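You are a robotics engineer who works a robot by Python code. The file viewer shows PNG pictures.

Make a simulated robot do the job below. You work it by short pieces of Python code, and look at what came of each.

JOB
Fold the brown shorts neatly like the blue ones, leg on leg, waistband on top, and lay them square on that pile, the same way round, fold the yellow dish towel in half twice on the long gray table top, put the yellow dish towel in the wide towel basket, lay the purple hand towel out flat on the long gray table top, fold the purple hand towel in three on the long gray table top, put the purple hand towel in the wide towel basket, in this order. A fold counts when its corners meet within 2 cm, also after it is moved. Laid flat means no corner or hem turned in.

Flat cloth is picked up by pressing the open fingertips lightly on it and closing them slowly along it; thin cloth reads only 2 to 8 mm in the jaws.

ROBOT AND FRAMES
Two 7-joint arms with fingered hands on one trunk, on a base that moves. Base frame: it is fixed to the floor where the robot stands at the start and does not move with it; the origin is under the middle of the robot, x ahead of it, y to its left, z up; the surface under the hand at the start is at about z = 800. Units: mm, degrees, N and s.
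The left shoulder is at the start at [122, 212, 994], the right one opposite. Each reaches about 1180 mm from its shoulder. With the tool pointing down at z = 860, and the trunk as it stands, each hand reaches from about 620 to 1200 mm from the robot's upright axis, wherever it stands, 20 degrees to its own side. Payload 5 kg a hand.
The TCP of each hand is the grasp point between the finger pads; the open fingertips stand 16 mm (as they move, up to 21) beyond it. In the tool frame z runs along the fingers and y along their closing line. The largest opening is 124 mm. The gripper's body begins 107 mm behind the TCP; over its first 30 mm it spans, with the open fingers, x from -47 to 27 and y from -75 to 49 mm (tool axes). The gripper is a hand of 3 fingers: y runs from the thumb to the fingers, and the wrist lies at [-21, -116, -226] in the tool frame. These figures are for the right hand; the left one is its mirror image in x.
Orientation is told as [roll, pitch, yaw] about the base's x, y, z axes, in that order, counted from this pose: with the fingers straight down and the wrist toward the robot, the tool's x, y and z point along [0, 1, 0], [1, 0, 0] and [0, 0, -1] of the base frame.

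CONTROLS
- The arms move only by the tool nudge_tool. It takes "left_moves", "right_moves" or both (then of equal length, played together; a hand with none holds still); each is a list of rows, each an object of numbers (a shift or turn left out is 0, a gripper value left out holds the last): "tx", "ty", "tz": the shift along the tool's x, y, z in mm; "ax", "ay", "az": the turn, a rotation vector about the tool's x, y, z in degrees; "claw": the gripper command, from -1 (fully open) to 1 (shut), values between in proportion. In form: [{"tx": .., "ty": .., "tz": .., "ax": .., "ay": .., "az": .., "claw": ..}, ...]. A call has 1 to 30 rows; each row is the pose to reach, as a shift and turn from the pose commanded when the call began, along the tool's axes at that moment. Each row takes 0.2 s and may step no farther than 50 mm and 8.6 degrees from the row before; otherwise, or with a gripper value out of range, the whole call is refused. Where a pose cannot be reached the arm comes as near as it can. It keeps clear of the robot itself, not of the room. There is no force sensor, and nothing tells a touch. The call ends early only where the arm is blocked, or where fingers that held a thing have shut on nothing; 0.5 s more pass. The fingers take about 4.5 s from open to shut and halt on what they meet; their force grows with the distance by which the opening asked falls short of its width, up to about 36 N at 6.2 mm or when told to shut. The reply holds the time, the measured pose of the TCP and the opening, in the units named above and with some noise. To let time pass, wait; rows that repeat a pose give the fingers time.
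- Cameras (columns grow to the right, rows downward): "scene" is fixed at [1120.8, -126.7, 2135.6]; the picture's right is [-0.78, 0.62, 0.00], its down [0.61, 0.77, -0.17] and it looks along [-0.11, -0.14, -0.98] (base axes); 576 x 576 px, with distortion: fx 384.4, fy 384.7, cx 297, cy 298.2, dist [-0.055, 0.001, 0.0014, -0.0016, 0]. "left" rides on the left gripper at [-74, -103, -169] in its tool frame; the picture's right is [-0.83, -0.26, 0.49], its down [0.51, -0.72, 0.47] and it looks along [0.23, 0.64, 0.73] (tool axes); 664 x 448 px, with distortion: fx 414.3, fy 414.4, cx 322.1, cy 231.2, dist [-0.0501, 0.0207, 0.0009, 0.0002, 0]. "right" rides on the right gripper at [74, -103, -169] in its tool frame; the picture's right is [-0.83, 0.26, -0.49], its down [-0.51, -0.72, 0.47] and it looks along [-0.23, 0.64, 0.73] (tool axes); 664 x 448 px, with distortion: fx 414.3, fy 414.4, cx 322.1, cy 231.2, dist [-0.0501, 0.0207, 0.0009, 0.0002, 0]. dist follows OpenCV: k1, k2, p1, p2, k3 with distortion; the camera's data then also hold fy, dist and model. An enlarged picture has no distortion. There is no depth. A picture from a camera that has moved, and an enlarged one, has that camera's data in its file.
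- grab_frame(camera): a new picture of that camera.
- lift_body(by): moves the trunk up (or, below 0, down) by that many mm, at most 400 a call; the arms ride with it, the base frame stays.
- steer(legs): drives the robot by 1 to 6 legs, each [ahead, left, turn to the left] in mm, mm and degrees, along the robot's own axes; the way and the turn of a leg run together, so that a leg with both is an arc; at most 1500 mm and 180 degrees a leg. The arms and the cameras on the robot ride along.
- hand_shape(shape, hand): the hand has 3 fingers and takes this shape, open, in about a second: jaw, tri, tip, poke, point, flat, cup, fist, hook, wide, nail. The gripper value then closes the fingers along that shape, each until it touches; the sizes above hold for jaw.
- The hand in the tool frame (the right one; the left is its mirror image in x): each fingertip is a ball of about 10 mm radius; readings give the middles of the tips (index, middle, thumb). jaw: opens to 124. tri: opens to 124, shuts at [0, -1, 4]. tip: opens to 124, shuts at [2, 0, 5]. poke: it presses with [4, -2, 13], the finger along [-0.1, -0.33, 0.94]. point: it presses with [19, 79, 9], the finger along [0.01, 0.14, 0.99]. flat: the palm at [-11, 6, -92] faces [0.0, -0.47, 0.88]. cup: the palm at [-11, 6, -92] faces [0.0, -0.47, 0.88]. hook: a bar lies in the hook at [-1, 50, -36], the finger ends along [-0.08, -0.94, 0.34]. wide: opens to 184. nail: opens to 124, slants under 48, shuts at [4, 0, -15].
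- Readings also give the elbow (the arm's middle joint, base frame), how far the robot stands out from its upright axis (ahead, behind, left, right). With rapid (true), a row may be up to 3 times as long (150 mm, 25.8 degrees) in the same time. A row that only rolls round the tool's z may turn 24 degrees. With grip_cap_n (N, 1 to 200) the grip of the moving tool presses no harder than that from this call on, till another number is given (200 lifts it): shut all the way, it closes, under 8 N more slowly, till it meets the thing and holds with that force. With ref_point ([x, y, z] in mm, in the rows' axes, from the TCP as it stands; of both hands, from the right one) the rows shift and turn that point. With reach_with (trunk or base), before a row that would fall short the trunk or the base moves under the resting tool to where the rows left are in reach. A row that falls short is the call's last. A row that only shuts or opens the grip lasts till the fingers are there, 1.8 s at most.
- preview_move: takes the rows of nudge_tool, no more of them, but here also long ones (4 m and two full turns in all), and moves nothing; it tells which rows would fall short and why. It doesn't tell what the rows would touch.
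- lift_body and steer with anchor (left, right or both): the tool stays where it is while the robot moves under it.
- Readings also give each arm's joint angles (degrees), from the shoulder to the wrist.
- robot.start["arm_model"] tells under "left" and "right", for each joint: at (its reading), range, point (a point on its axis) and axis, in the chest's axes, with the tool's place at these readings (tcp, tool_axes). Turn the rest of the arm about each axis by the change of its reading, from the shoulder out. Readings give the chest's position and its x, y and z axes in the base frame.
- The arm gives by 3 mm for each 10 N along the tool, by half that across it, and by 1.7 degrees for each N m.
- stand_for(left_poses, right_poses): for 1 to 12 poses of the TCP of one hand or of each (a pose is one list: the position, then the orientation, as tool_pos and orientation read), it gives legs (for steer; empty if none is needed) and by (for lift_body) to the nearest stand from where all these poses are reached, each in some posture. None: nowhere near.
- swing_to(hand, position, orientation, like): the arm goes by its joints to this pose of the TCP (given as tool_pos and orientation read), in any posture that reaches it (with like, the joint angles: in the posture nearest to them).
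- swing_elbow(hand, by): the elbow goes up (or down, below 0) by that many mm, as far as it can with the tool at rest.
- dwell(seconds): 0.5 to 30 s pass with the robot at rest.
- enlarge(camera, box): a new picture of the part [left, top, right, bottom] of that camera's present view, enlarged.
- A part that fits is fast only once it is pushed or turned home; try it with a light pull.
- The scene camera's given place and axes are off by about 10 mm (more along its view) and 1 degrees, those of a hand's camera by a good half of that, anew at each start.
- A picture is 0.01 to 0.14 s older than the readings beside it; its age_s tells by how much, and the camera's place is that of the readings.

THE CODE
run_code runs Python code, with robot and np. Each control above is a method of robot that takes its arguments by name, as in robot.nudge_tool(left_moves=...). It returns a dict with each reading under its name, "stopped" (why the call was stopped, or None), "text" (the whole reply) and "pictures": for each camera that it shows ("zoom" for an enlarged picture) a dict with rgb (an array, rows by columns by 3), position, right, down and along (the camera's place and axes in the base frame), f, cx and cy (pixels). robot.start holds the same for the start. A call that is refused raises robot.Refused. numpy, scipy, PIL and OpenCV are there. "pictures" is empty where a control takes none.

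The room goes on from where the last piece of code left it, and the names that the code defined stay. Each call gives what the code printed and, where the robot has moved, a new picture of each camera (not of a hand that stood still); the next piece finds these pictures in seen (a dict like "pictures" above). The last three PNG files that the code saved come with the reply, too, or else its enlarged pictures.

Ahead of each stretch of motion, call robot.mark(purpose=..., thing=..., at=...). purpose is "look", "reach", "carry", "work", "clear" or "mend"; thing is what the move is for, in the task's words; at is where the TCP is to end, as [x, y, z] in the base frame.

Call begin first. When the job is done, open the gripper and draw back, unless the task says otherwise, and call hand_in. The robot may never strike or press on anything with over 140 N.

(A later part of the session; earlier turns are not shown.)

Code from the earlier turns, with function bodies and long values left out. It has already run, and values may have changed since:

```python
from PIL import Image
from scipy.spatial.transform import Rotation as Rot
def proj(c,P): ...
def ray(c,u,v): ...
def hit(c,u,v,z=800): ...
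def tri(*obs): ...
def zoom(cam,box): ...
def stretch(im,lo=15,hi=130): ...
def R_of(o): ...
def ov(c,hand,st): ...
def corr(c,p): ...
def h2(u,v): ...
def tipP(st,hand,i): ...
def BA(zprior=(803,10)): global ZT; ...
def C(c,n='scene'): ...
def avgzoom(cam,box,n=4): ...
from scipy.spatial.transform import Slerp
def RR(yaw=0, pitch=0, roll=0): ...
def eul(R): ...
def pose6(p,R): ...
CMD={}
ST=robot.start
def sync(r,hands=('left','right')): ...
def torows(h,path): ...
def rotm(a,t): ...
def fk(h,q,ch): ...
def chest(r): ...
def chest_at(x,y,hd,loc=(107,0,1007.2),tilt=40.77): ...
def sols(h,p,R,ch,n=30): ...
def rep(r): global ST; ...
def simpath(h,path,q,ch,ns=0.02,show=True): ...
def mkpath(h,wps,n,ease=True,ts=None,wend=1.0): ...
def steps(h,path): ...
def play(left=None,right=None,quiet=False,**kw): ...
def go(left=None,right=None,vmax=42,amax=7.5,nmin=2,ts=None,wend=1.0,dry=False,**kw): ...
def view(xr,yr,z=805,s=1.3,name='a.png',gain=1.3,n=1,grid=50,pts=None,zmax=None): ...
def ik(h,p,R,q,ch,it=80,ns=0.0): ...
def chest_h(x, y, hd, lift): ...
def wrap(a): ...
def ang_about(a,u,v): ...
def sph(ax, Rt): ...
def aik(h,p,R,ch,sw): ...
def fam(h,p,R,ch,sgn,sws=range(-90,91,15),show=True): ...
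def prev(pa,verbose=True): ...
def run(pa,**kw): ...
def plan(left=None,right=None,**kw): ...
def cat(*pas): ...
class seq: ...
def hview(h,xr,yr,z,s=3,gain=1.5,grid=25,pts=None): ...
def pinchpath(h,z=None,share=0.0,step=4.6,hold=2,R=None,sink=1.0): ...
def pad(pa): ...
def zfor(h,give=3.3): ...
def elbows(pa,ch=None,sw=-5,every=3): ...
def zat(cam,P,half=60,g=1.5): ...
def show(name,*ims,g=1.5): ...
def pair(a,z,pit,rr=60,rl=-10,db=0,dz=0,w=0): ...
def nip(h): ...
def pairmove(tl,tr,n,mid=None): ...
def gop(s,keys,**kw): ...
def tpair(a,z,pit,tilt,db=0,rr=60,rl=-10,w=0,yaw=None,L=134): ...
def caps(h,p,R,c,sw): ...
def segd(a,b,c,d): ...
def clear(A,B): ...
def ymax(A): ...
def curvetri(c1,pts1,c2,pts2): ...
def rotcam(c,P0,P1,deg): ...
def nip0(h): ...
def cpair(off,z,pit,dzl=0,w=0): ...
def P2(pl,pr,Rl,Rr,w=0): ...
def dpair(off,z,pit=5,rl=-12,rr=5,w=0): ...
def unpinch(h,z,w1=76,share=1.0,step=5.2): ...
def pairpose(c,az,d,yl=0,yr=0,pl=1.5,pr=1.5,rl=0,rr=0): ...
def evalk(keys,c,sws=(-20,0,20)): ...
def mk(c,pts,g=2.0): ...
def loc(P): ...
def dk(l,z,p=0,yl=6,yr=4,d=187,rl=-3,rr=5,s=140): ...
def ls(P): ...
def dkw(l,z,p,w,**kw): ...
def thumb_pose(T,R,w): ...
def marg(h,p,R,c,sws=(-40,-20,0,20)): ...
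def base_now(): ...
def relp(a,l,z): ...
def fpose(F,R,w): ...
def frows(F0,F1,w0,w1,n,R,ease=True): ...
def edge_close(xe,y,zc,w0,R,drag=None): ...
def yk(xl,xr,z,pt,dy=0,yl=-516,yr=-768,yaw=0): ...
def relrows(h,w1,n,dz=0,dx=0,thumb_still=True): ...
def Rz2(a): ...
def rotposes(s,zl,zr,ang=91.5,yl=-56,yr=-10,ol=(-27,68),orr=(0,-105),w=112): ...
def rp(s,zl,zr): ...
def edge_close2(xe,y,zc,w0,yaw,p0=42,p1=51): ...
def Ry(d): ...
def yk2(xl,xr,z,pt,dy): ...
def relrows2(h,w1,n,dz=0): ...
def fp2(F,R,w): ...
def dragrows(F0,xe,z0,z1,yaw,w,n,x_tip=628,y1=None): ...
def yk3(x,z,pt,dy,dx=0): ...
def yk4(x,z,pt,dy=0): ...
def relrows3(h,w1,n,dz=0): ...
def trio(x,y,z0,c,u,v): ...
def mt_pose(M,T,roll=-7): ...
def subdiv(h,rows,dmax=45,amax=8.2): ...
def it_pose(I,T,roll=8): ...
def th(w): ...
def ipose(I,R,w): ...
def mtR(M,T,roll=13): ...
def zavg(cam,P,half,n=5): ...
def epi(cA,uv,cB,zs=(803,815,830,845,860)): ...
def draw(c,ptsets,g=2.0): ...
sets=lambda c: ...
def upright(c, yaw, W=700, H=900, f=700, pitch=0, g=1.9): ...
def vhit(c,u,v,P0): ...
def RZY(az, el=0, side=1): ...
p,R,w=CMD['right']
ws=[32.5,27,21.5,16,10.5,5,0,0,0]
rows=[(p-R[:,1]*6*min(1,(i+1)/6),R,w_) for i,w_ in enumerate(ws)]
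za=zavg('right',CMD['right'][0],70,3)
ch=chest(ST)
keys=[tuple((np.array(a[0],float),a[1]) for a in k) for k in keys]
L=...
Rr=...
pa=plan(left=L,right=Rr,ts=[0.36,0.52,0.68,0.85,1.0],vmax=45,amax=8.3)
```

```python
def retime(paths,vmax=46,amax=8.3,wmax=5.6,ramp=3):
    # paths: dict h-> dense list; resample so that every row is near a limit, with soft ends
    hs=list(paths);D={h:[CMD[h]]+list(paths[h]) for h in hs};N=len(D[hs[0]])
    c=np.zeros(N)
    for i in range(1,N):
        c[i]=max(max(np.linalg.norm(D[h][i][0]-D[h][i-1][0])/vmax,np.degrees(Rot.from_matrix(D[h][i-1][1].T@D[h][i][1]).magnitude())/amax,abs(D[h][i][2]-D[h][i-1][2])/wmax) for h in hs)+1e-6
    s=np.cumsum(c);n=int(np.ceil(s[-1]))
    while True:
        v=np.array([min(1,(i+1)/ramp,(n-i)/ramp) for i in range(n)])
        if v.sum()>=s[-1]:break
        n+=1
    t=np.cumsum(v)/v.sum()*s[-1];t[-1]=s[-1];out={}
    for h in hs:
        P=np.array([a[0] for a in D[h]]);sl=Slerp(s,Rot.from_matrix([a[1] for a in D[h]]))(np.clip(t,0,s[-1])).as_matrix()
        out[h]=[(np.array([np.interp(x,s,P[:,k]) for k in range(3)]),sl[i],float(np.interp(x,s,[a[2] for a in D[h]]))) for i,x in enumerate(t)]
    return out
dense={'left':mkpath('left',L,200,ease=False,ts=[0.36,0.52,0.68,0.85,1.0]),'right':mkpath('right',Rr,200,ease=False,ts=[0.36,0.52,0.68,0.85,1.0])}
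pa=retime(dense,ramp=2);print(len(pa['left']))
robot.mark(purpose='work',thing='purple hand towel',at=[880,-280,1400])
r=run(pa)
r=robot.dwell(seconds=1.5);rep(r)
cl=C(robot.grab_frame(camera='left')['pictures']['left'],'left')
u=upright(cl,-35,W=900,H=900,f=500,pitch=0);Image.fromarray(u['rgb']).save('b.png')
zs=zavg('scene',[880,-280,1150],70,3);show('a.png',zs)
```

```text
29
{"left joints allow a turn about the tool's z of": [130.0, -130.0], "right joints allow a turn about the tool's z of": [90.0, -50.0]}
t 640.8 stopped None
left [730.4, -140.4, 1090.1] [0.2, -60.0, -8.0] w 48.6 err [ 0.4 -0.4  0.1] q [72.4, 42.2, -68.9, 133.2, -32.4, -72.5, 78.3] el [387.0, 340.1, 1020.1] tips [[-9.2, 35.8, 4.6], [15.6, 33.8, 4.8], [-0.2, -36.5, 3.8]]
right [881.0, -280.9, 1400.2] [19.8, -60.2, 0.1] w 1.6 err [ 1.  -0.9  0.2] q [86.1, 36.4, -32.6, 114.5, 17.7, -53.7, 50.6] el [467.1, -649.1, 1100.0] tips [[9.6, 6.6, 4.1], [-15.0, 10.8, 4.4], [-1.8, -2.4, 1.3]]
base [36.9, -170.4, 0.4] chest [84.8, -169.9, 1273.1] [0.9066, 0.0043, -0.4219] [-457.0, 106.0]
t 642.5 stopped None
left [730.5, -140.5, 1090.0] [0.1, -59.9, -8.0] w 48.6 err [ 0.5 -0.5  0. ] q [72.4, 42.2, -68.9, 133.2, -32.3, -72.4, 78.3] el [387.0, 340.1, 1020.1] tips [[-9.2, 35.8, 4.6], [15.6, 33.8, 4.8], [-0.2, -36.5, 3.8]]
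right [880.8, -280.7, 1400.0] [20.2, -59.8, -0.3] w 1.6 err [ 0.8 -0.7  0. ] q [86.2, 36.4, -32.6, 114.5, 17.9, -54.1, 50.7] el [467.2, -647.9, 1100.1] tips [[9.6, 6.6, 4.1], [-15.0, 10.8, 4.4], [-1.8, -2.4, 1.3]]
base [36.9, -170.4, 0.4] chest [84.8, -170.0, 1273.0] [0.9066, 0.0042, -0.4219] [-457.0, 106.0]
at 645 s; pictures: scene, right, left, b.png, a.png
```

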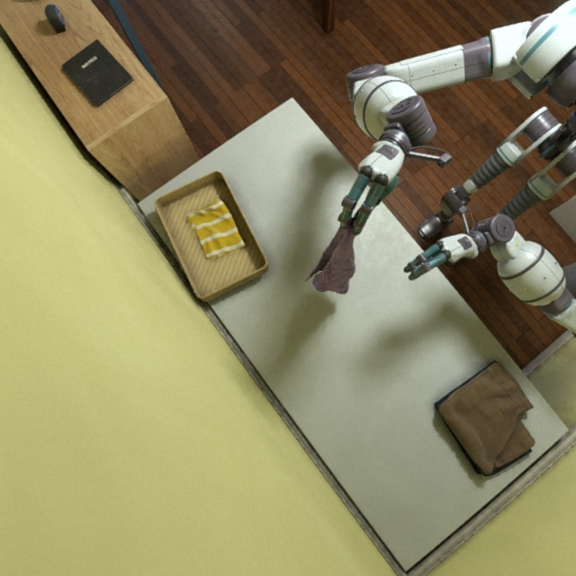

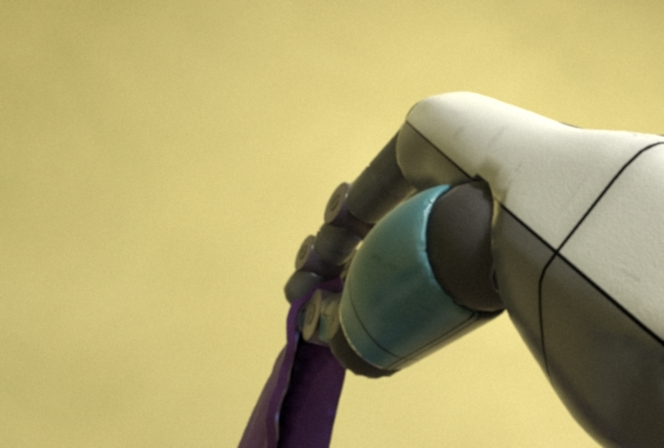

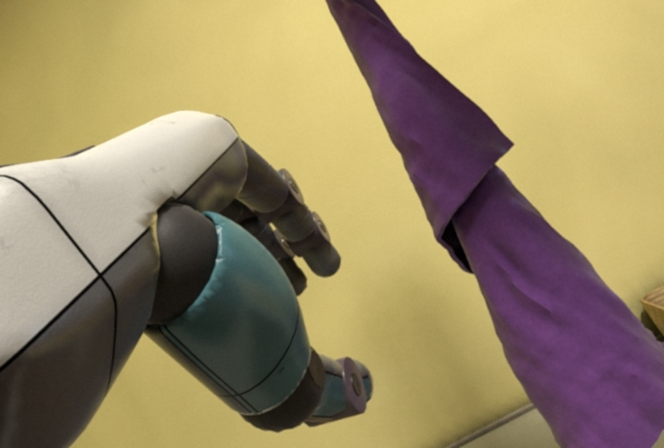

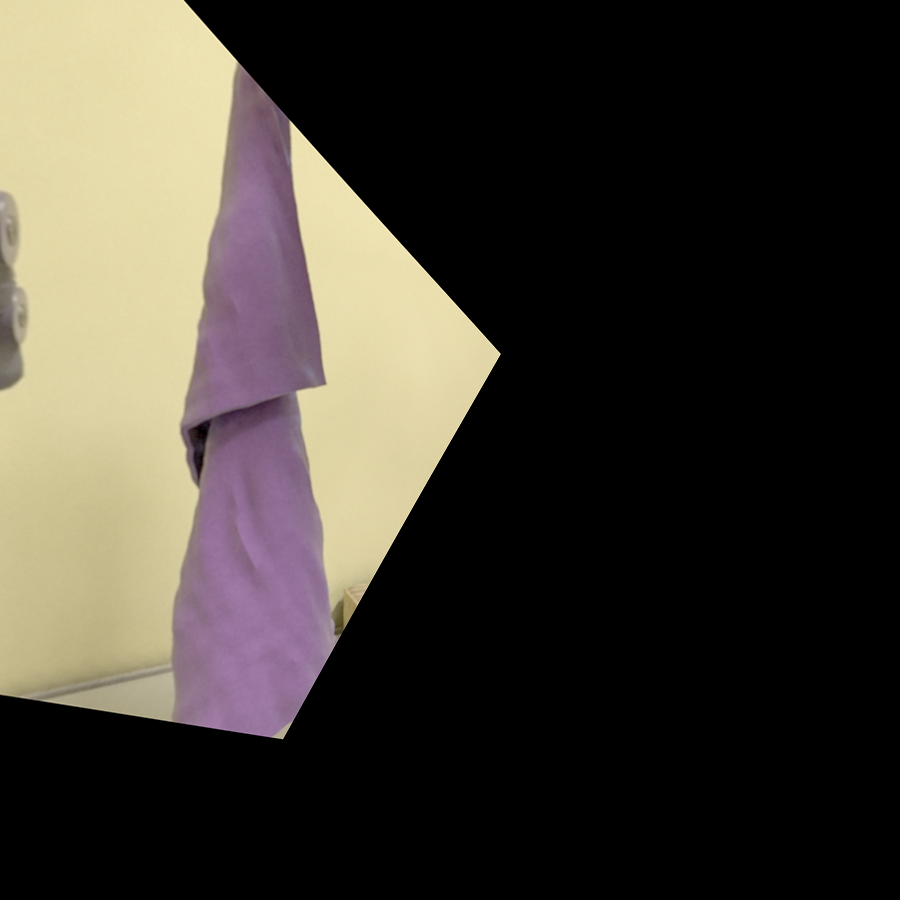

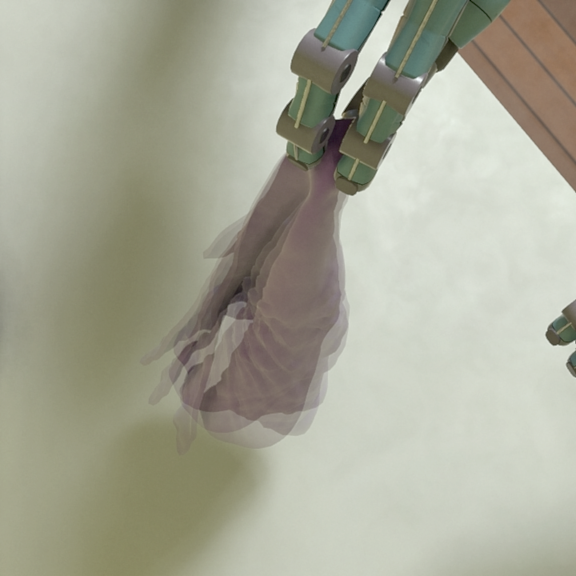

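```python
r=robot.dwell(seconds=3.0)
cl=C(robot.grab_frame(camera='left')['pictures']['left'],'left')
zs=zat('scene',[880,-280,1150],50)
zl=C(zoom('left',[380,40,664,300]),'left')
cl2=C(robot.grab_frame(camera='left')['pictures']['left'],'left')
show('a.png',zs,zl,g=1.7);show('b.png',cl,cl2,g=1.7)
print(cl['position'])
```

```text
[ 517.07 -183.64 1088.9 ]
at 651 s; pictures: scene, a.png, b.png
```

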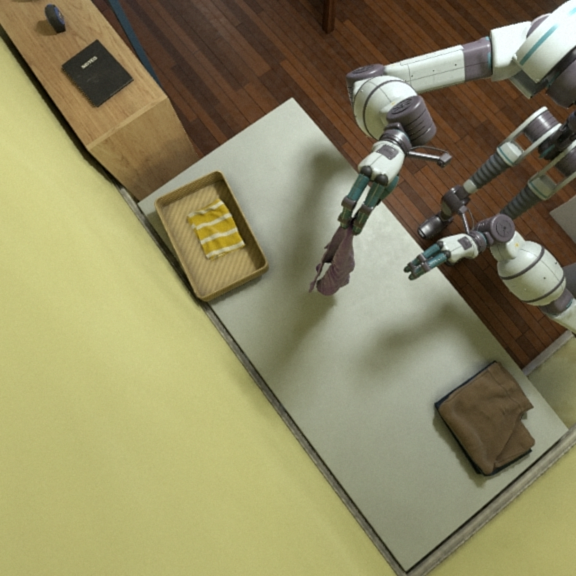

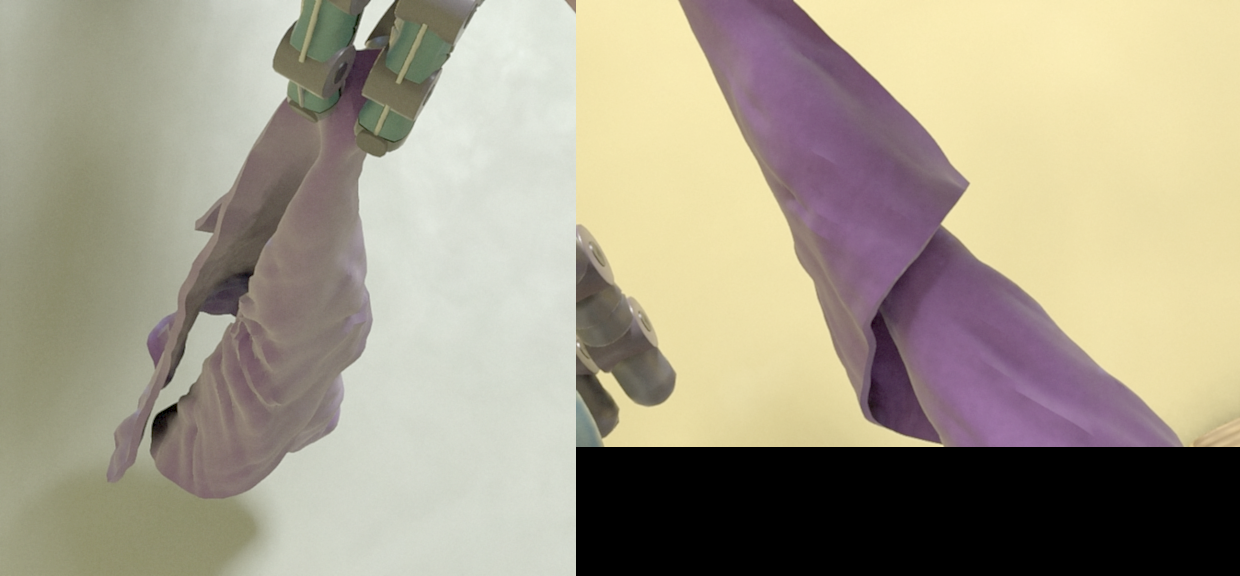

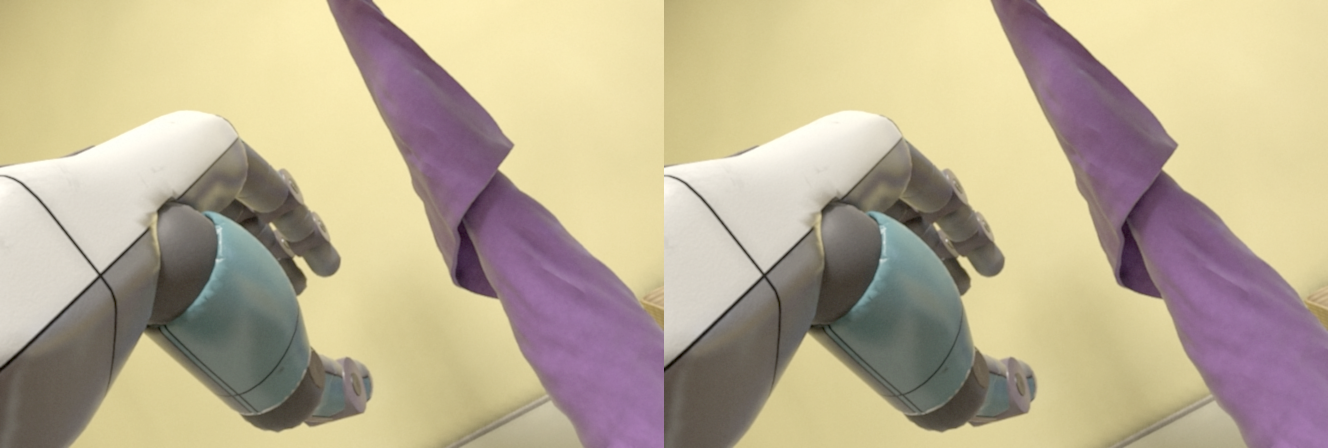

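```python
zs=zat('scene',[880,-280,1150],50);zl=C(zoom('left',[380,40,664,300]),'left')
show('a.png',zs,zl,g=1.7)
Dp,res=tri((zs,196,229),(zl,392,184));print(Dp,res,np.linalg.norm(Dp-CMD['right'][0]))
Rr_=CMD['right'][1];print(CMD['right'][0]+Rr_@np.array([9,0,-22]))
cr=C(robot.grab_frame(camera='right')['pictures']['right'],'right');print(proj(cr,Dp))
for u_,v_ in [(112,482),(214,231),(150,350),(170,315),(200,310),(250,275),(160,440),(215,497),(340,420),(370,320)]:
    print((u_,v_),[tuple(hit(zs,u_,v_,z)[:2].round()) for z in (1120,1000,900)])
```

```text
[ 893.19 -331.25 1140.31] [0.6, 0.6] 265.02452043160093
[ 859.43 -279.07 1411.88]
[236.78 948.18]
(112, 482) [(np.float64(995.0), np.float64(-265.0)), (np.float64(980.0), np.float64(-282.0)), (np.float64(967.0), np.float64(-296.0))]
(214, 231) [(np.float64(882.0), np.float64(-330.0)), (np.float64(853.0), np.float64(-354.0)), (np.float64(829.0), np.float64(-374.0))]
(150, 350) [(np.float64(942.0), np.float64(-304.0)), (np.float64(920.0), np.float64(-325.0)), (np.float64(902.0), np.float64(-342.0))]
(170, 315) [(np.float64(924.0), np.float64(-311.0)), (np.float64(900.0), np.float64(-333.0)), (np.float64(880.0), np.float64(-351.0))]
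(200, 310) [(np.float64(911.0), np.float64(-304.0)), (np.float64(886.0), np.float64(-325.0)), (np.float64(865.0), np.float64(-343.0))]
(250, 275) [(np.float64(882.0), np.float64(-303.0)), (np.float64(854.0), np.float64(-324.0)), (np.float64(830.0), np.float64(-341.0))]
(160, 440) [(np.float64(965.0), np.float64(-267.0)), (np.float64(946.0), np.float64(-284.0)), (np.float64(931.0), np.float64(-298.0))]
(215, 497) [(np.float64(962.0), np.float64(-230.0)), (np.float64(943.0), np.float64(-242.0)), (np.float64(927.0), np.float64(-253.0))]
(340, 420) [(np.float64(894.0), np.float64(-222.0)), (np.float64(866.0), np.float64(-234.0)), (np.float64(843.0), np.float64(-243.0))]
(370, 320) [(np.float64(852.0), np.float64(-251.0)), (np.float64(820.0), np.float64(-266.0)), (np.float64(793.0), np.float64(-278.0))]
at 651 s; pictures: a.png
```

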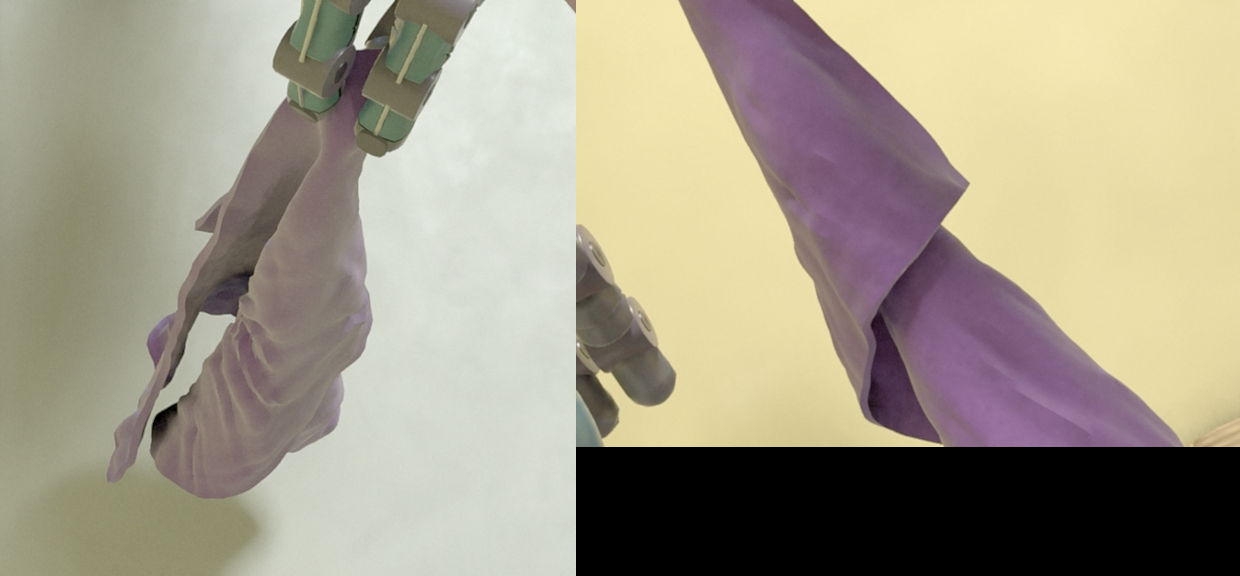

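```python
ch=chest(ST)
print([ (j['range']) for j in robot.start['arm_model']['right']['joints']] if 'joints' in robot.start['arm_model']['right'] else robot.start['arm_model']['right'])
def best(h,p,R,ch,sws=(-40,-20,0,20)):
    m=marg(h,p,R,ch,sws);return max(m,key=lambda a:a[1]) if m else None
for P in [(880,-280),(900,-180),(930,-100),(960,-180),(1000,-150),(950,-20)]:
    print(P)
    print('  R',[(az,el,best('right',[P[0],P[1],1370],RZY(az,el,-1),ch)) for az in (15,0,-20) for el in (-30,-45)])
    print('  L',[(az,best('left',[P[0]-30,P[1]-30,1120],RZY(az,-5,1),ch)) for az in (-15,0,15,30,45)])
```

```text
{'at': [130.74, 76.19, -49.95, 126.92, -94.35, 98.27, -132.55], 'range': [[-66.0, 170.0], [-23.0, 147.0], [-147.0, 147.0], [2.0, 144.0], [-164.0, 164.0], [-115.0, 115.0], [-172.0, 172.0]], 'point': [[20.0, -128.0, 0.0], [20.0, -211.7, 0.0], [45.9, -351.1, 22.3], [111.6, -669.8, 109.4], [120.8, -590.6, 231.6], [122.5, -371.6, 437.0], [176.2, -371.8, 425.1]], 'axis': [[0.0, -1.0, 0.0], [0.6526, 0.0, -0.7577], [0.1808, -0.9711, 0.1558], [-0.973, -0.1536, 0.1721], [0.0058, 0.7294, 0.684], [-0.1562, 0.6763, -0.7199], [0.9766, -0.0034, -0.2151]], 'slides': [False, False, False, False, False, False, False], 'tcp': [357.2, -351.1, 341.0], 'tool_axes': [[0.0034, 1.0, -0.0006], [0.7595, -0.0022, 0.6505], [0.6505, -0.0027, -0.7595]]}
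(880, -280)
  R [(15, -30, (0, 11, -103)), (15, -45, (20, 19, -94)), (0, -30, (20, -1, -107)), (0, -45, (20, 7, -107)), (-20, -30, (20, -8, -123)), (-20, -45, (20, -7, -122))]
  L [(-15, (-40, 13, -101)), (0, (-40, 0, -114)), (15, (-40, -9, -124)), (30, (-40, -17, -132)), (45, (-40, -20, -135))]
(900, -180)
  R [(15, -30, (0, 8, -106)), (15, -45, (20, 16, -98)), (0, -30, (20, -1, -109)), (0, -45, (20, 4, -110)), (-20, -30, (20, -9, -124)), (-20, -45, (20, -8, -123))]
  L [(-15, (-40, 16, -96)), (0, (-40, 4, -110)), (15, (-40, -6, -121)), (30, (-40, -16, -131)), (45, (-40, -23, -138))]
(930, -100)
  R [(15, -30, (0, 9, -105)), (15, -45, (20, 16, -98)), (0, -30, (20, 1, -109)), (0, -45, (20, 5, -109)), (-20, -30, (20, -6, -121)), (-20, -45, (20, -6, -121))]
  L [(-15, (-40, 17, -89)), (0, (-40, 10, -104)), (15, (-40, -1, -116)), (30, (-40, -11, -126)), (45, (-40, -19, -134))]
(960, -180)
  R [(15, -30, (0, 14, -100)), (15, -45, (20, 21, -93)), (0, -30, (20, 3, -104)), (0, -45, (20, 9, -105)), (-20, -30, (20, -2, -117)), (-20, -45, (20, -2, -117))]
  L [(-15, (-40, 15, -90)), (0, (-40, 11, -103)), (15, (-40, 0, -115)), (30, (-40, -8, -123)), (45, (-40, -11, -126))]
(1000, -150)
  R [(15, -30, (0, 18, -96)), (15, -45, (20, 24, -90)), (0, -30, (0, 6, -108)), (0, -45, (20, 12, -102)), (-20, -30, (20, 2, -112)), (-20, -45, (20, 2, -112))]
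  L [(-15, (-40, 14, -84)), (0, (-40, 11, -98)), (15, (-40, 4, -110)), (30, (-40, -3, -118)), (45, None)]
(950, -20)
  R [(15, -30, (0, 10, -104)), (15, -45, (20, 16, -98)), (0, -30, (20, 4, -107)), (0, -45, (20, 7, -107)), (-20, -30, (20, -1, -116)), (-20, -45, None)]
  L [(-15, (-40, 18, -82)), (0, (-40, 15, -98)), (15, (-40, 3, -111)), (30, (-40, -7, -122)), (45, (-40, -16, -131))]
at 651 s; pictures: none, as the robot has not moved
```

```python
Hr=np.array([985,-165,1378.]);RHr=RZY(10,-45,-1)
Lp=np.array([845,-185,1085.]);RLp=RZY(-10,-5,1)
pa=plan(left=[(Lp,RLp,50)],right=[(Hr,RHr,0)],amax=7.5)
print(len(pa['left']));prev(pa);elbows(pa,sw=0);elbows(pa,sw=-25)
print(evalk([((a[0],a[1]),(b[0],b[1])) for a,b in zip(pa['left'][::3]+[pa['left'][-1]],pa['right'][::3]+[pa['right'][-1]])],ch))
print(marg('right',Hr,RHr,ch),marg('left',Lp,RLp,ch))
print(Rot.from_matrix(CMD['right'][1].T@RHr).as_rotvec(degrees=True),Rot.from_matrix(CMD['left'][1].T@RLp).as_rotvec(degrees=True))
```

```text
16
16 rows: every row is in reach
left (margin, elbow y) [(11, 348), (15, 321), (13, 280), (5, 234), (-4, 195), (0, 172), (0, 172)]
right (margin, elbow y) [(29, -738), (31, -698), (32, -632), (19, -554), (12, -485), (9, -438), (9, -438)]
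left (margin, elbow y) [(11, 333), (15, 310), (21, 274), (16, 230), (9, 191), (3, 167), (3, 167)]
right (margin, elbow y) [(29, -703), (31, -659), (28, -590), (13, -513), (4, -448), (1, -405), (1, -405)]
[(11, 29, 229, 418, 348), (15, 31, 202, 391, 321), (13, 32, 196, 350, 280), (5, 26, 227, 304, 234), (-4, 21, 229, 265, 195), (0, 19, 224, 242, 172), (0, 19, 224, 242, 172)]
[(-40, 0, -114), (-20, 2, -112), (0, 9, -105), (20, 19, -95)] [(-40, 13, -101), (-20, 0, -109), (0, 0, -114), (20, 2, -112)]
[  3.04 -21.58  85.61] [-18.07 -21.08 -87.83]
at 651 s; pictures: scene
```

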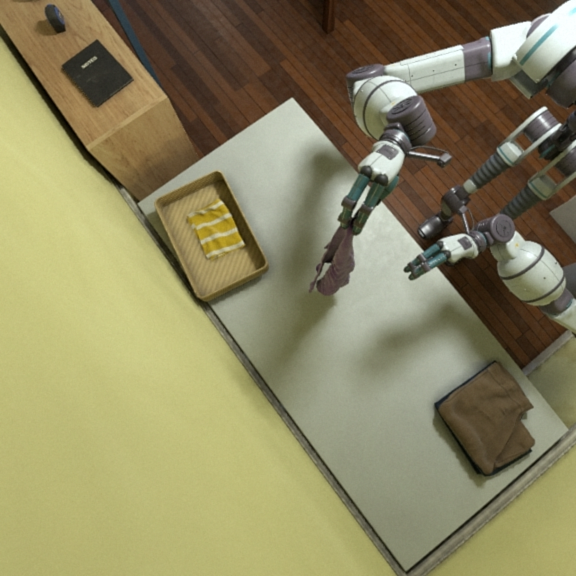

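```python
Lp=np.array([845,-165,1085.]);RLp=RZY(-18,-5,1)
pa=plan(left=[(Lp,RLp,50)],right=[(Hr,RHr,0)],amax=7.2)
robot.mark(purpose='reach',thing='second corner of the purple hand towel',at=[950,-190,1120])
r=run(pa);r=robot.dwell(seconds=2.5)
cl=C(robot.grab_frame(camera='left')['pictures']['left'],'left')
u=upright(cl,25,W=900,H=900,f=500,pitch=-10);Image.fromarray(u['rgb']).save('b.png')
zs=zat('scene',[985,-165,1150],50);show('a.png',zs)
```

```text
{"left joints allow a turn about the tool's z of": [230.0, -100.0], "right joints allow a turn about the tool's z of": [0.0, -290.0]}
t 655.1 stopped None
left [845.8, -165.3, 1084.5] [-84.8, 0.0, 72.0] w 48.7 err [ 0.8 -0.3 -0.5] q [56.5, 11.7, -45.4, 111.1, -44.1, -81.5, 143.7] el [370.9, 114.9, 875.0] tips [[-9.2, 35.8, 4.6], [16.5, 35.3, 5.0], [-0.2, -36.5, 3.8]]
right [985.9, -165.7, 1377.5] [44.9, -0.2, -80.0] w 1.6 err [ 0.9 -0.7 -0.5] q [107.1, -2.8, -37.2, 69.9, -9.0, -114.4, 110.5] el [580.1, -335.0, 1228.0] tips [[9.6, 6.6, 4.1], [-15.0, 10.8, 4.4], [-1.8, -2.4, 1.3]]
base [36.9, -170.4, 0.4] chest [84.5, -169.9, 1273.3] [0.9069, 0.0042, -0.4214] [-457.0, 106.0]
at 659 s; pictures: scene, right, left, b.png, a.png
```

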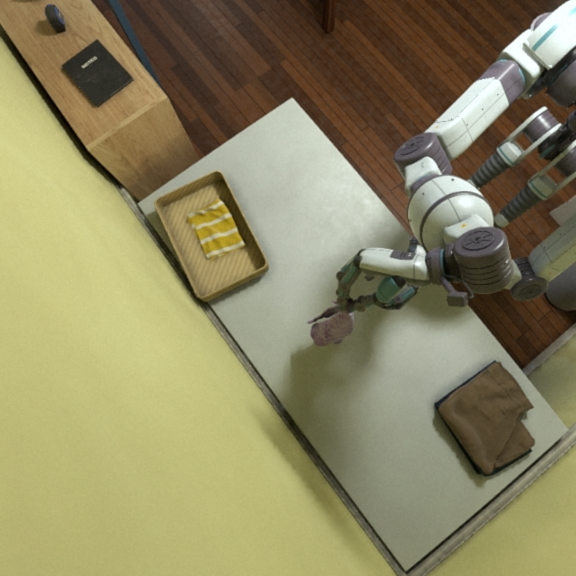

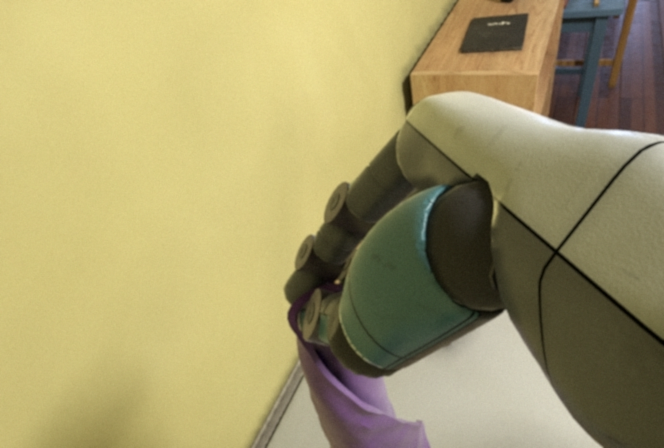

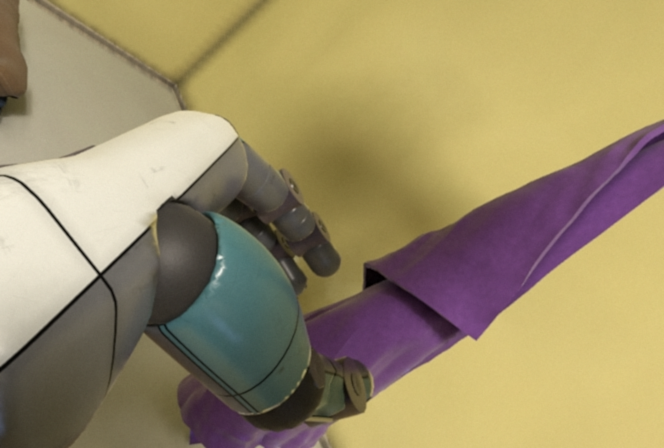

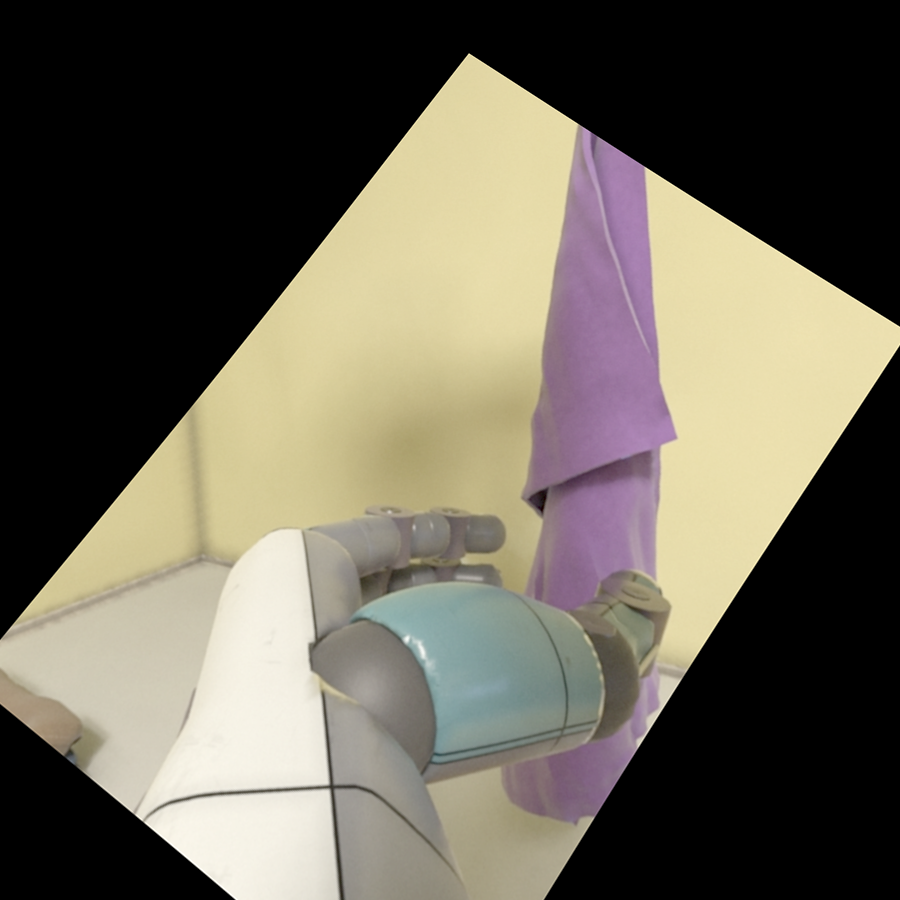

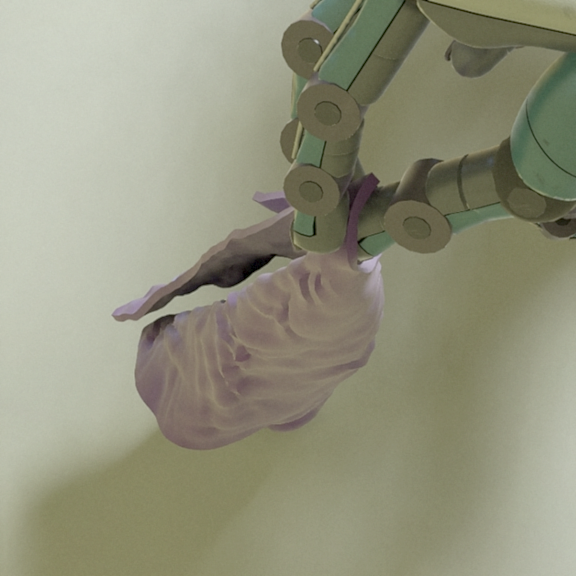

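```python
zs=zat('scene',[985,-165,1150],50)
zl=C(zoom('left',[430,100,664,360]),'left');zr=C(zoom('right',[240,260,480,448]),'right')
cl=C(robot.grab_frame(camera='left')['pictures']['left'],'left')
Dp,res=tri((zs,253,197),(cl,476,340));print(Dp,res,np.linalg.norm(Dp-CMD['right'][0]))
ul=upright(zl,18,W=500,H=900,f=1100,pitch=8,g=1.6)
show('a.png',ul['rgb'],zr,g=1.6);show('b.png',zs,zl,g=1.7)
print(cl['position'],zr['position'])
for z in (1340,1300,1260,1220,1180,1140): print(z,proj(ul,[985,-165,z]),proj(zr,[985,-165,z]),proj(zs,[985,-165,z]))
print(proj(zr,Dp),proj(ul,Dp))
```

```text
[ 967.76 -207.41 1128.5 ] [1.8, 1.8] 253.66644880913438
[ 651.96 -210.42 1173.06] [ 893.63  -72.57 1550.85]
1340 [437.27  75.97] [276.62 206.33] [334.32 227.75]
1300 [440.29 196.15] [306.97 279.6 ] [323.07 243.23]
1260 [443.41 320.28] [331.67 339.25] [312.83 257.3 ]
1220 [446.63 448.53] [352.18 388.75] [303.49 270.15]
1180 [449.97 581.14] [369.47 430.49] [294.92 281.92]
1140 [453.41 718.31] [384.24 466.16] [287.04 292.76]
[462.57 387.6 ] [606.69 774.03]
at 660 s; pictures: a.png, b.png
```

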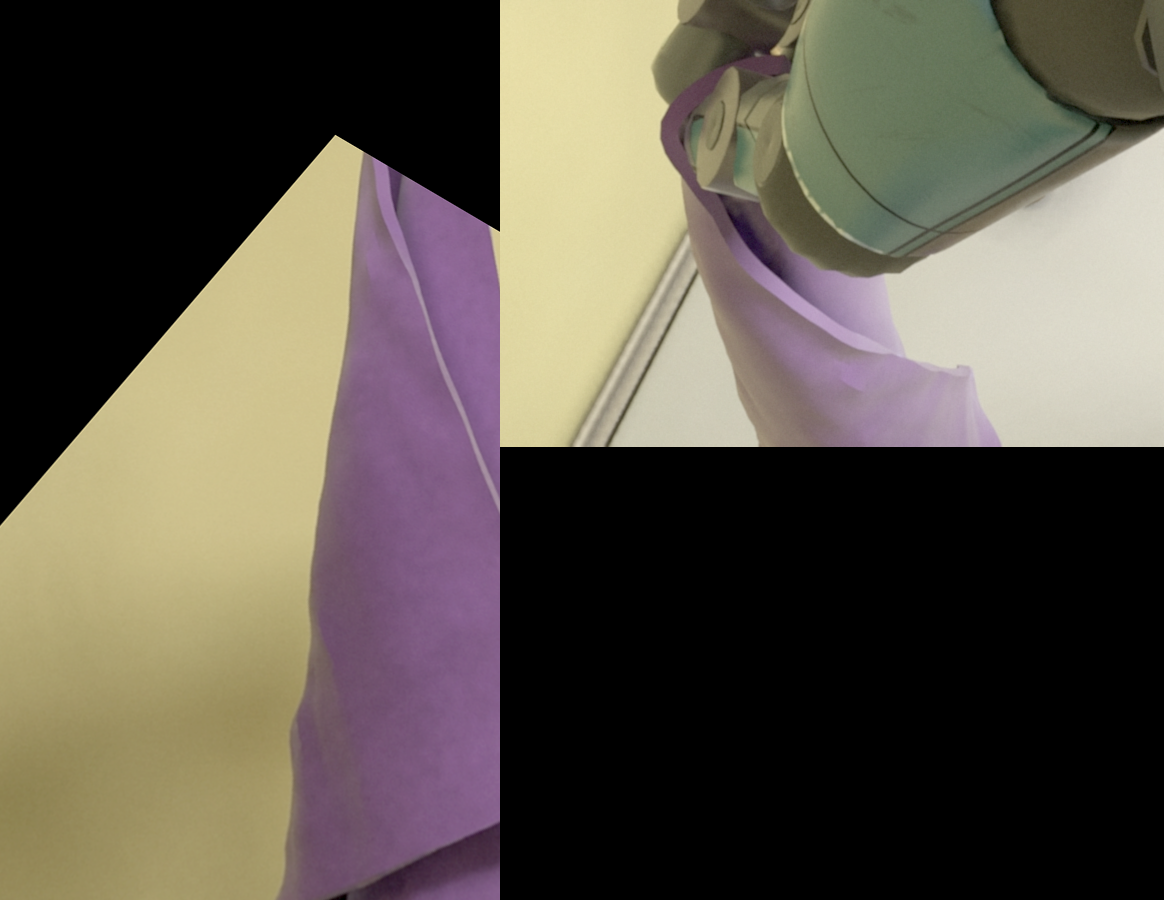

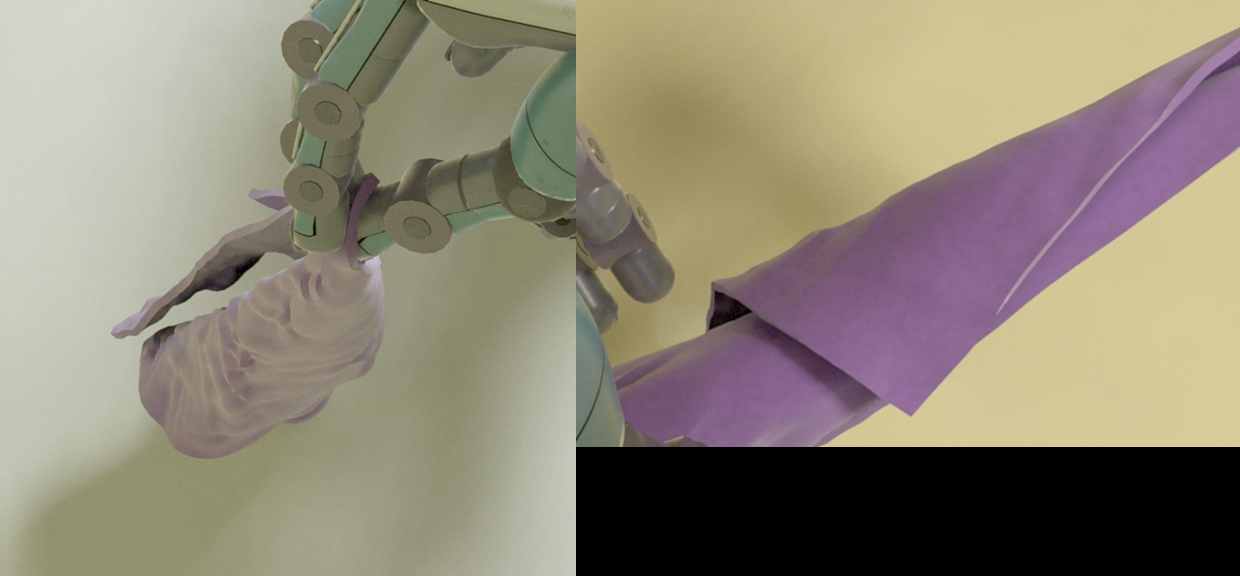

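```python
hemR=np.array([(172,130),(185,168),(215,215),(260,272),(295,300),(330,324),(365,342),(400,357),(435,366),(466,372)],float)
from scipy.interpolate import interp1d
tt=np.linspace(0,len(hemR)-1,300);hr=interp1d(np.arange(len(hemR)),hemR,axis=0)(tt)
for u_,v_ in [(378,165),(392,225),(412,280),(440,365),(470,440),(497,505)]:
    rs=[tri((ul,u_,v_),(zr,a,b)) for a,b in hr];k=int(np.argmin([x[1][0] for x in rs]));print((u_,v_),rs[k][0].round(),rs[k][1],hr[k].round())
for u_,v_ in [(422,315),(400,343),(335,415)]:
    rs=[tri((zl,u_,v_),(zr,a,b)) for a,b in hr];k=int(np.argmin([x[1][0] for x in rs]));print((u_,v_),rs[k][0].round(),rs[k][1],hr[k].round())
# silhouettes in the left view, on a plane through the hold
for u_,v_ in [(362,160),(350,300),(325,480),(310,620),(295,730),(283,890),(400,180),(490,230)]:
    print((u_,v_),vhit(ul,u_,v_,[985,-165,1200]).round())
```

```text
(378, 165) [ 956. -153. 1301.] [1.4, 1.4] [394. 354.]
(392, 225) [ 959. -157. 1284.] [2.6, 2.6] [395. 355.]
(412, 280) [ 962. -162. 1268.] [2.7, 2.7] [398. 356.]
(440, 365) [ 968. -169. 1243.] [3.3, 3.3] [399. 357.]
(470, 440) [ 974. -176. 1222.] [3.2, 3.2] [396. 355.]
(497, 505) [ 978. -183. 1203.] [2.9, 2.9] [397. 356.]
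(422, 315) [ 984. -192. 1182.] [1.2, 1.2] [396. 355.]
(400, 343) [ 987. -197. 1168.] [0.8, 0.8] [397. 356.]
(335, 415) [ 997. -210. 1126.] [1.0, 1.0] [398. 356.]
(362, 160) [ 982. -141. 1314.]
(350, 300) [ 981. -137. 1268.]
(325, 480) [ 980. -128. 1211.]
(310, 620) [ 979. -123. 1168.]
(295, 730) [ 979. -118. 1136.]
(283, 890) [ 978. -115. 1090.]
(400, 180) [ 983. -153. 1306.]
(490, 230) [ 987. -180. 1288.]
at 660 s; pictures: none, as the robot has not moved
```

```python
ch=chest(ST)
for u_,v_,d_ in [(185,168,208),(215,215,222),(260,272,250),(295,300,270),(330,324,300),(365,342,340)]:
    print((u_,v_),[(np.array(zr['position'])+ray(zr,u_,v_)*(d_+e)).round() for e in (-15,0,15)])
for sw in (-25,0,20,40):
    B=caps('right',Hr,RHr,ch,sw);print('sw',sw,B['el'].round(),int(B['mg']),np.round(B['q']))
    for az,el in [(-20,10),(-10,10),(0,10),(-10,25),(5,25)]:
        o=[]
        for swl in (-60,-40,-20):
            A=caps('left',[975,-150,1300],RZY(az,el,1),ch,swl);o.append((int(A['mg']),int(clear(A,B))) if A else None)
        print('   ',az,el,o)
```

```text
(185, 168) [array([ 982., -143., 1394.]), array([ 989., -148., 1382.]), array([ 996., -154., 1370.])]
(215, 215) [array([ 981., -143., 1377.]), array([ 987., -148., 1364.]), array([ 993., -153., 1351.])]
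(260, 272) [array([ 980., -146., 1345.]), array([ 985., -151., 1332.]), array([ 991., -156., 1319.])]
(295, 300) [array([ 977., -151., 1323.]), array([ 982., -155., 1310.]), array([ 987., -160., 1296.])]
(330, 324) [array([ 977., -158., 1292.]), array([ 981., -163., 1279.]), array([ 986., -167., 1265.])]
(365, 342) [array([ 977., -170., 1252.]), array([ 981., -175., 1239.]), array([ 985., -179., 1225.])]
sw -25 [ 581. -405. 1307.] 1 [ 118.    7.  -59.   70.   19. -113.  128.]
    -20 10 [(26, 10), (13, 10), (0, 10)]
    -10 10 [(23, 10), (12, 10), (0, 10)]
    0 10 [(21, 10), (12, 10), (0, 10)]
    -10 25 [(4, 10), (-3, 10), (-2, 10)]
    5 25 [(3, 9), (-1, 10), (-6, 10)]
sw 0 [ 560. -438. 1401.] 9 [ 131.   11.  -82.   70.   44. -105.  141.]
    -20 10 [(26, 9), (13, 9), (0, 9)]
    -10 10 [(23, 9), (12, 9), (0, 9)]
    0 10 [(21, 9), (12, 9), (0, 10)]
    -10 25 [(4, 9), (-3, 9), (-2, 10)]
    5 25 [(3, 9), (-1, 9), (-6, 10)]
sw 20 [ 531. -436. 1476.] 19 [ 142.   11. -101.   70.   61.  -96.  148.]
    -20 10 [(26, 9), (13, 9), (0, 9)]
    -10 10 [(23, 9), (12, 9), (0, 9)]
    0 10 [(21, 9), (12, 9), (0, 9)]
    -10 25 [(4, 9), (-3, 9), (-2, 9)]
    5 25 [(3, 9), (-1, 9), (-6, 9)]
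sw 40 [ 494. -407. 1543.] 17 [ 153.    7. -120.   70.   77.  -85.  152.]
    -20 10 [(26, 9), (13, 9), (0, 9)]
    -10 10 [(23, 9), (12, 9), (0, 9)]
    0 10 [(21, 9), (12, 9), (0, 9)]
    -10 25 [(4, 9), (-3, 9), (-2, 9)]
    5 25 [(3, 9), (-1, 9), (-6, 9)]
at 660 s; pictures: none, as the robot has not moved
```

```python
def rollz(R,a): return R@Rot.from_euler('z',a,degrees=True).as_matrix()
Hr2=np.array([930,-75,1168.]);RH2=rollz(RZY(20,-45,-1),-20)
Lp2=np.array([805,-55,945.]);RLp2=RZY(-22,-15,1)
pa=plan(left=[(Lp2,RLp2,50)],right=[(Hr2,RH2,0)],vmax=36)
print(len(pa['left']));prev(pa);elbows(pa,sw=-30)
for sws in [(-40,),(-20,)]:
  print(evalk([((a[0],a[1]),(b[0],b[1])) for a,b in zip(pa['left'][::3]+[pa['left'][-1]],pa['right'][::3]+[pa['right'][-1]])],ch,sws=sws))
for az in (-20,-10,0,10): print(az,marg('left',[965,-80,915],RZY(az,-15,1),ch))
print(ST['text'])
```

```text
9
9 rows: every row is in reach
left (margin, elbow y) [(8, 216), (9, 256), (9, 295), (10, 309)]
right (margin, elbow y) [(1, -398), (4, -415), (10, -429), (13, -433)]
[(16, 0, 72, 261, 191), (16, 4, 74, 300, 230), (17, 10, 73, 337, 267), (18, 13, 71, 350, 280)]
[(1, 3, 134, 302, 232), (1, 6, 130, 343, 273), (2, 11, 115, 383, 313), (2, 14, 106, 398, 328)]
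-20 [(-40, 13, -68), (-20, 0, -74), (0, -1, -78), (20, 13, -80)]
-10 [(-40, 9, -79), (-20, -3, -86), (0, 0, -89), (20, 14, -89)]
0 [(-40, 5, -90), (-20, -6, -96), (0, 3, -98), (20, 16, -96)]
10 [(-40, 2, -99), (-20, -6, -104), (0, 5, -105), (20, 12, -102)]
clock: 655.1
left_tool_pos: [845.8, -165.3, 1084.5]
left_orientation: [-84.8, 0.0, 72.0]
left_grip_width: 48.7
left_shape: jaw
left_fingertips: [[-9.2, 35.8, 4.6], [16.5, 35.3, 5.0], [-0.2, -36.5, 3.8]]
left_joint angles: [56.5, 11.7, -45.4, 111.1, -44.1, -81.5, 143.7]
left_elbow: [370.9, 114.9, 875.0]
right_tool_pos: [985.9, -165.7, 1377.5]
right_orientation: [44.9, -0.2, -80.0]
right_grip_width: 1.6
right_shape: jaw
right_fingertips: [[9.6, 6.6, 4.1], [-15.0, 10.8, 4.4], [-1.8, -2.4, 1.3]]
right_joint angles: [107.1, -2.8, -37.2, 69.9, -9.0, -114.4, 110.5]
right_elbow: [580.1, -335.0, 1228.0]
left joints allow a turn about the tool's z of: [230.0, -100.0]
right joints allow a turn about the tool's z of: [0.0, -290.0]
trunk travel left (down, up): [-457.0, 106.0]
robot x, y, heading: [36.9, -170.4, 0.4]
stands out: [980.0, 260.0, 370.0, 280.0]
chest position: [84.5, -169.9, 1273.3]
chest axes: [[0.9069, 0.0042, -0.4214], [-0.0046, 1.0, 0.0], [0.4214, 0.002, 0.9069]]
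at 660 s; pictures: scene
```

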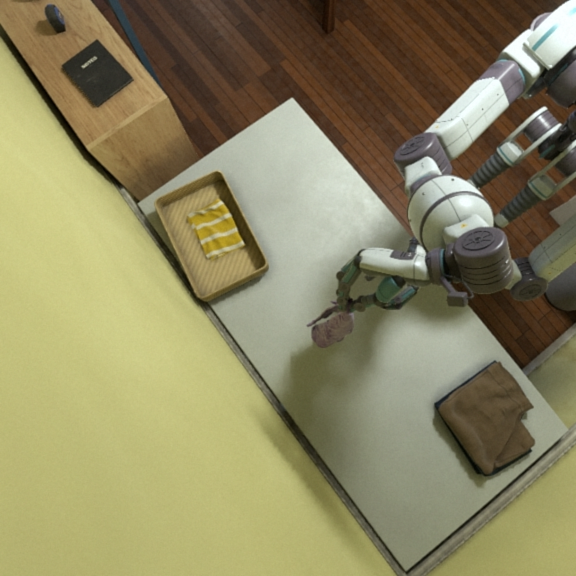

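```python
Hr2=np.array([885,-75,1168.]);RH2=rollz(RZY(22,-45,-1),-24)
Lp2=np.array([765,-45,945.]);RLp2=RZY(-24,-15,1)
pa=plan(left=[(Lp2,RLp2,50)],right=[(Hr2,RH2,0)],vmax=36)
robot.mark(purpose='work',thing='purple hand towel',at=[735,-75,1168])
r=run(pa)
r=robot.steer(legs=[[-151,0,0]]);sync(r);rep(r)
cl=C(robot.grab_frame(camera='left')['pictures']['left'],'left')
u=upright(cl,10,W=900,H=900,f=500,pitch=-15);Image.fromarray(u['rgb']).save('b.png')
zs=zat('scene',[830,-110,950],65);show('a.png',zs)
```

```text
{"left joints allow a turn about the tool's z of": [340.0, -130.0], "right joints allow a turn about the tool's z of": [40.0, -360.0]}
t 662.4 stopped None
left [765.3, -45.7, 944.6] [-75.0, 0.1, 66.1] w 48.7 err [ 0.3 -0.7 -0.4] q [40.9, 31.2, -42.3, 121.8, -34.7, -73.3, 146.8] el [243.0, 270.1, 867.9] tips [[-9.2, 35.8, 4.6], [16.5, 35.3, 5.0], [-0.2, -36.5, 3.8]]
right [885.2, -75.5, 1168.4] [42.4, -16.5, -50.7] w 1.6 err [ 0.2 -0.5  0.4] q [87.2, 9.2, -55.1, 101.2, -5.8, -102.9, 105.4] el [535.9, -427.9, 1062.2] tips [[10.2, 5.6, 3.8], [-15.0, 10.8, 4.4], [-2.1, -2.6, 0.0]]
base [36.9, -170.4, 0.4] chest [84.2, -170.0, 1274.1] [0.9073, 0.0041, -0.4206] [-457.0, 106.0]
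t 664.6 stopped None
left [616.3, -47.7, 943.8] [-74.8, 0.1, 66.1] w 48.7 err [0. 0. 0.] q [41.0, 31.1, -42.3, 121.8, -34.7, -73.4, 146.7] el [92.9, 268.0, 867.0] tips [[-9.2, 35.8, 4.6], [16.5, 35.3, 5.0], [-0.2, -36.5, 3.8]]
right [736.5, -77.5, 1167.1] [42.2, -16.7, -50.4] w 1.6 err [0. 0. 0.] q [87.2, 9.4, -55.1, 101.2, -5.7, -102.5, 105.2] el [384.0, -430.0, 1062.1] tips [[10.2, 5.6, 3.8], [-15.0, 10.8, 4.4], [-2.1, -2.6, 0.0]]
base [-114.7, -171.8, -0.0] chest [-64.9, -170.8, 1273.8] [0.9068, 0.0026, -0.4216] [-458.0, 106.0]
at 666 s; pictures: scene, right, left, b.png, a.png
```

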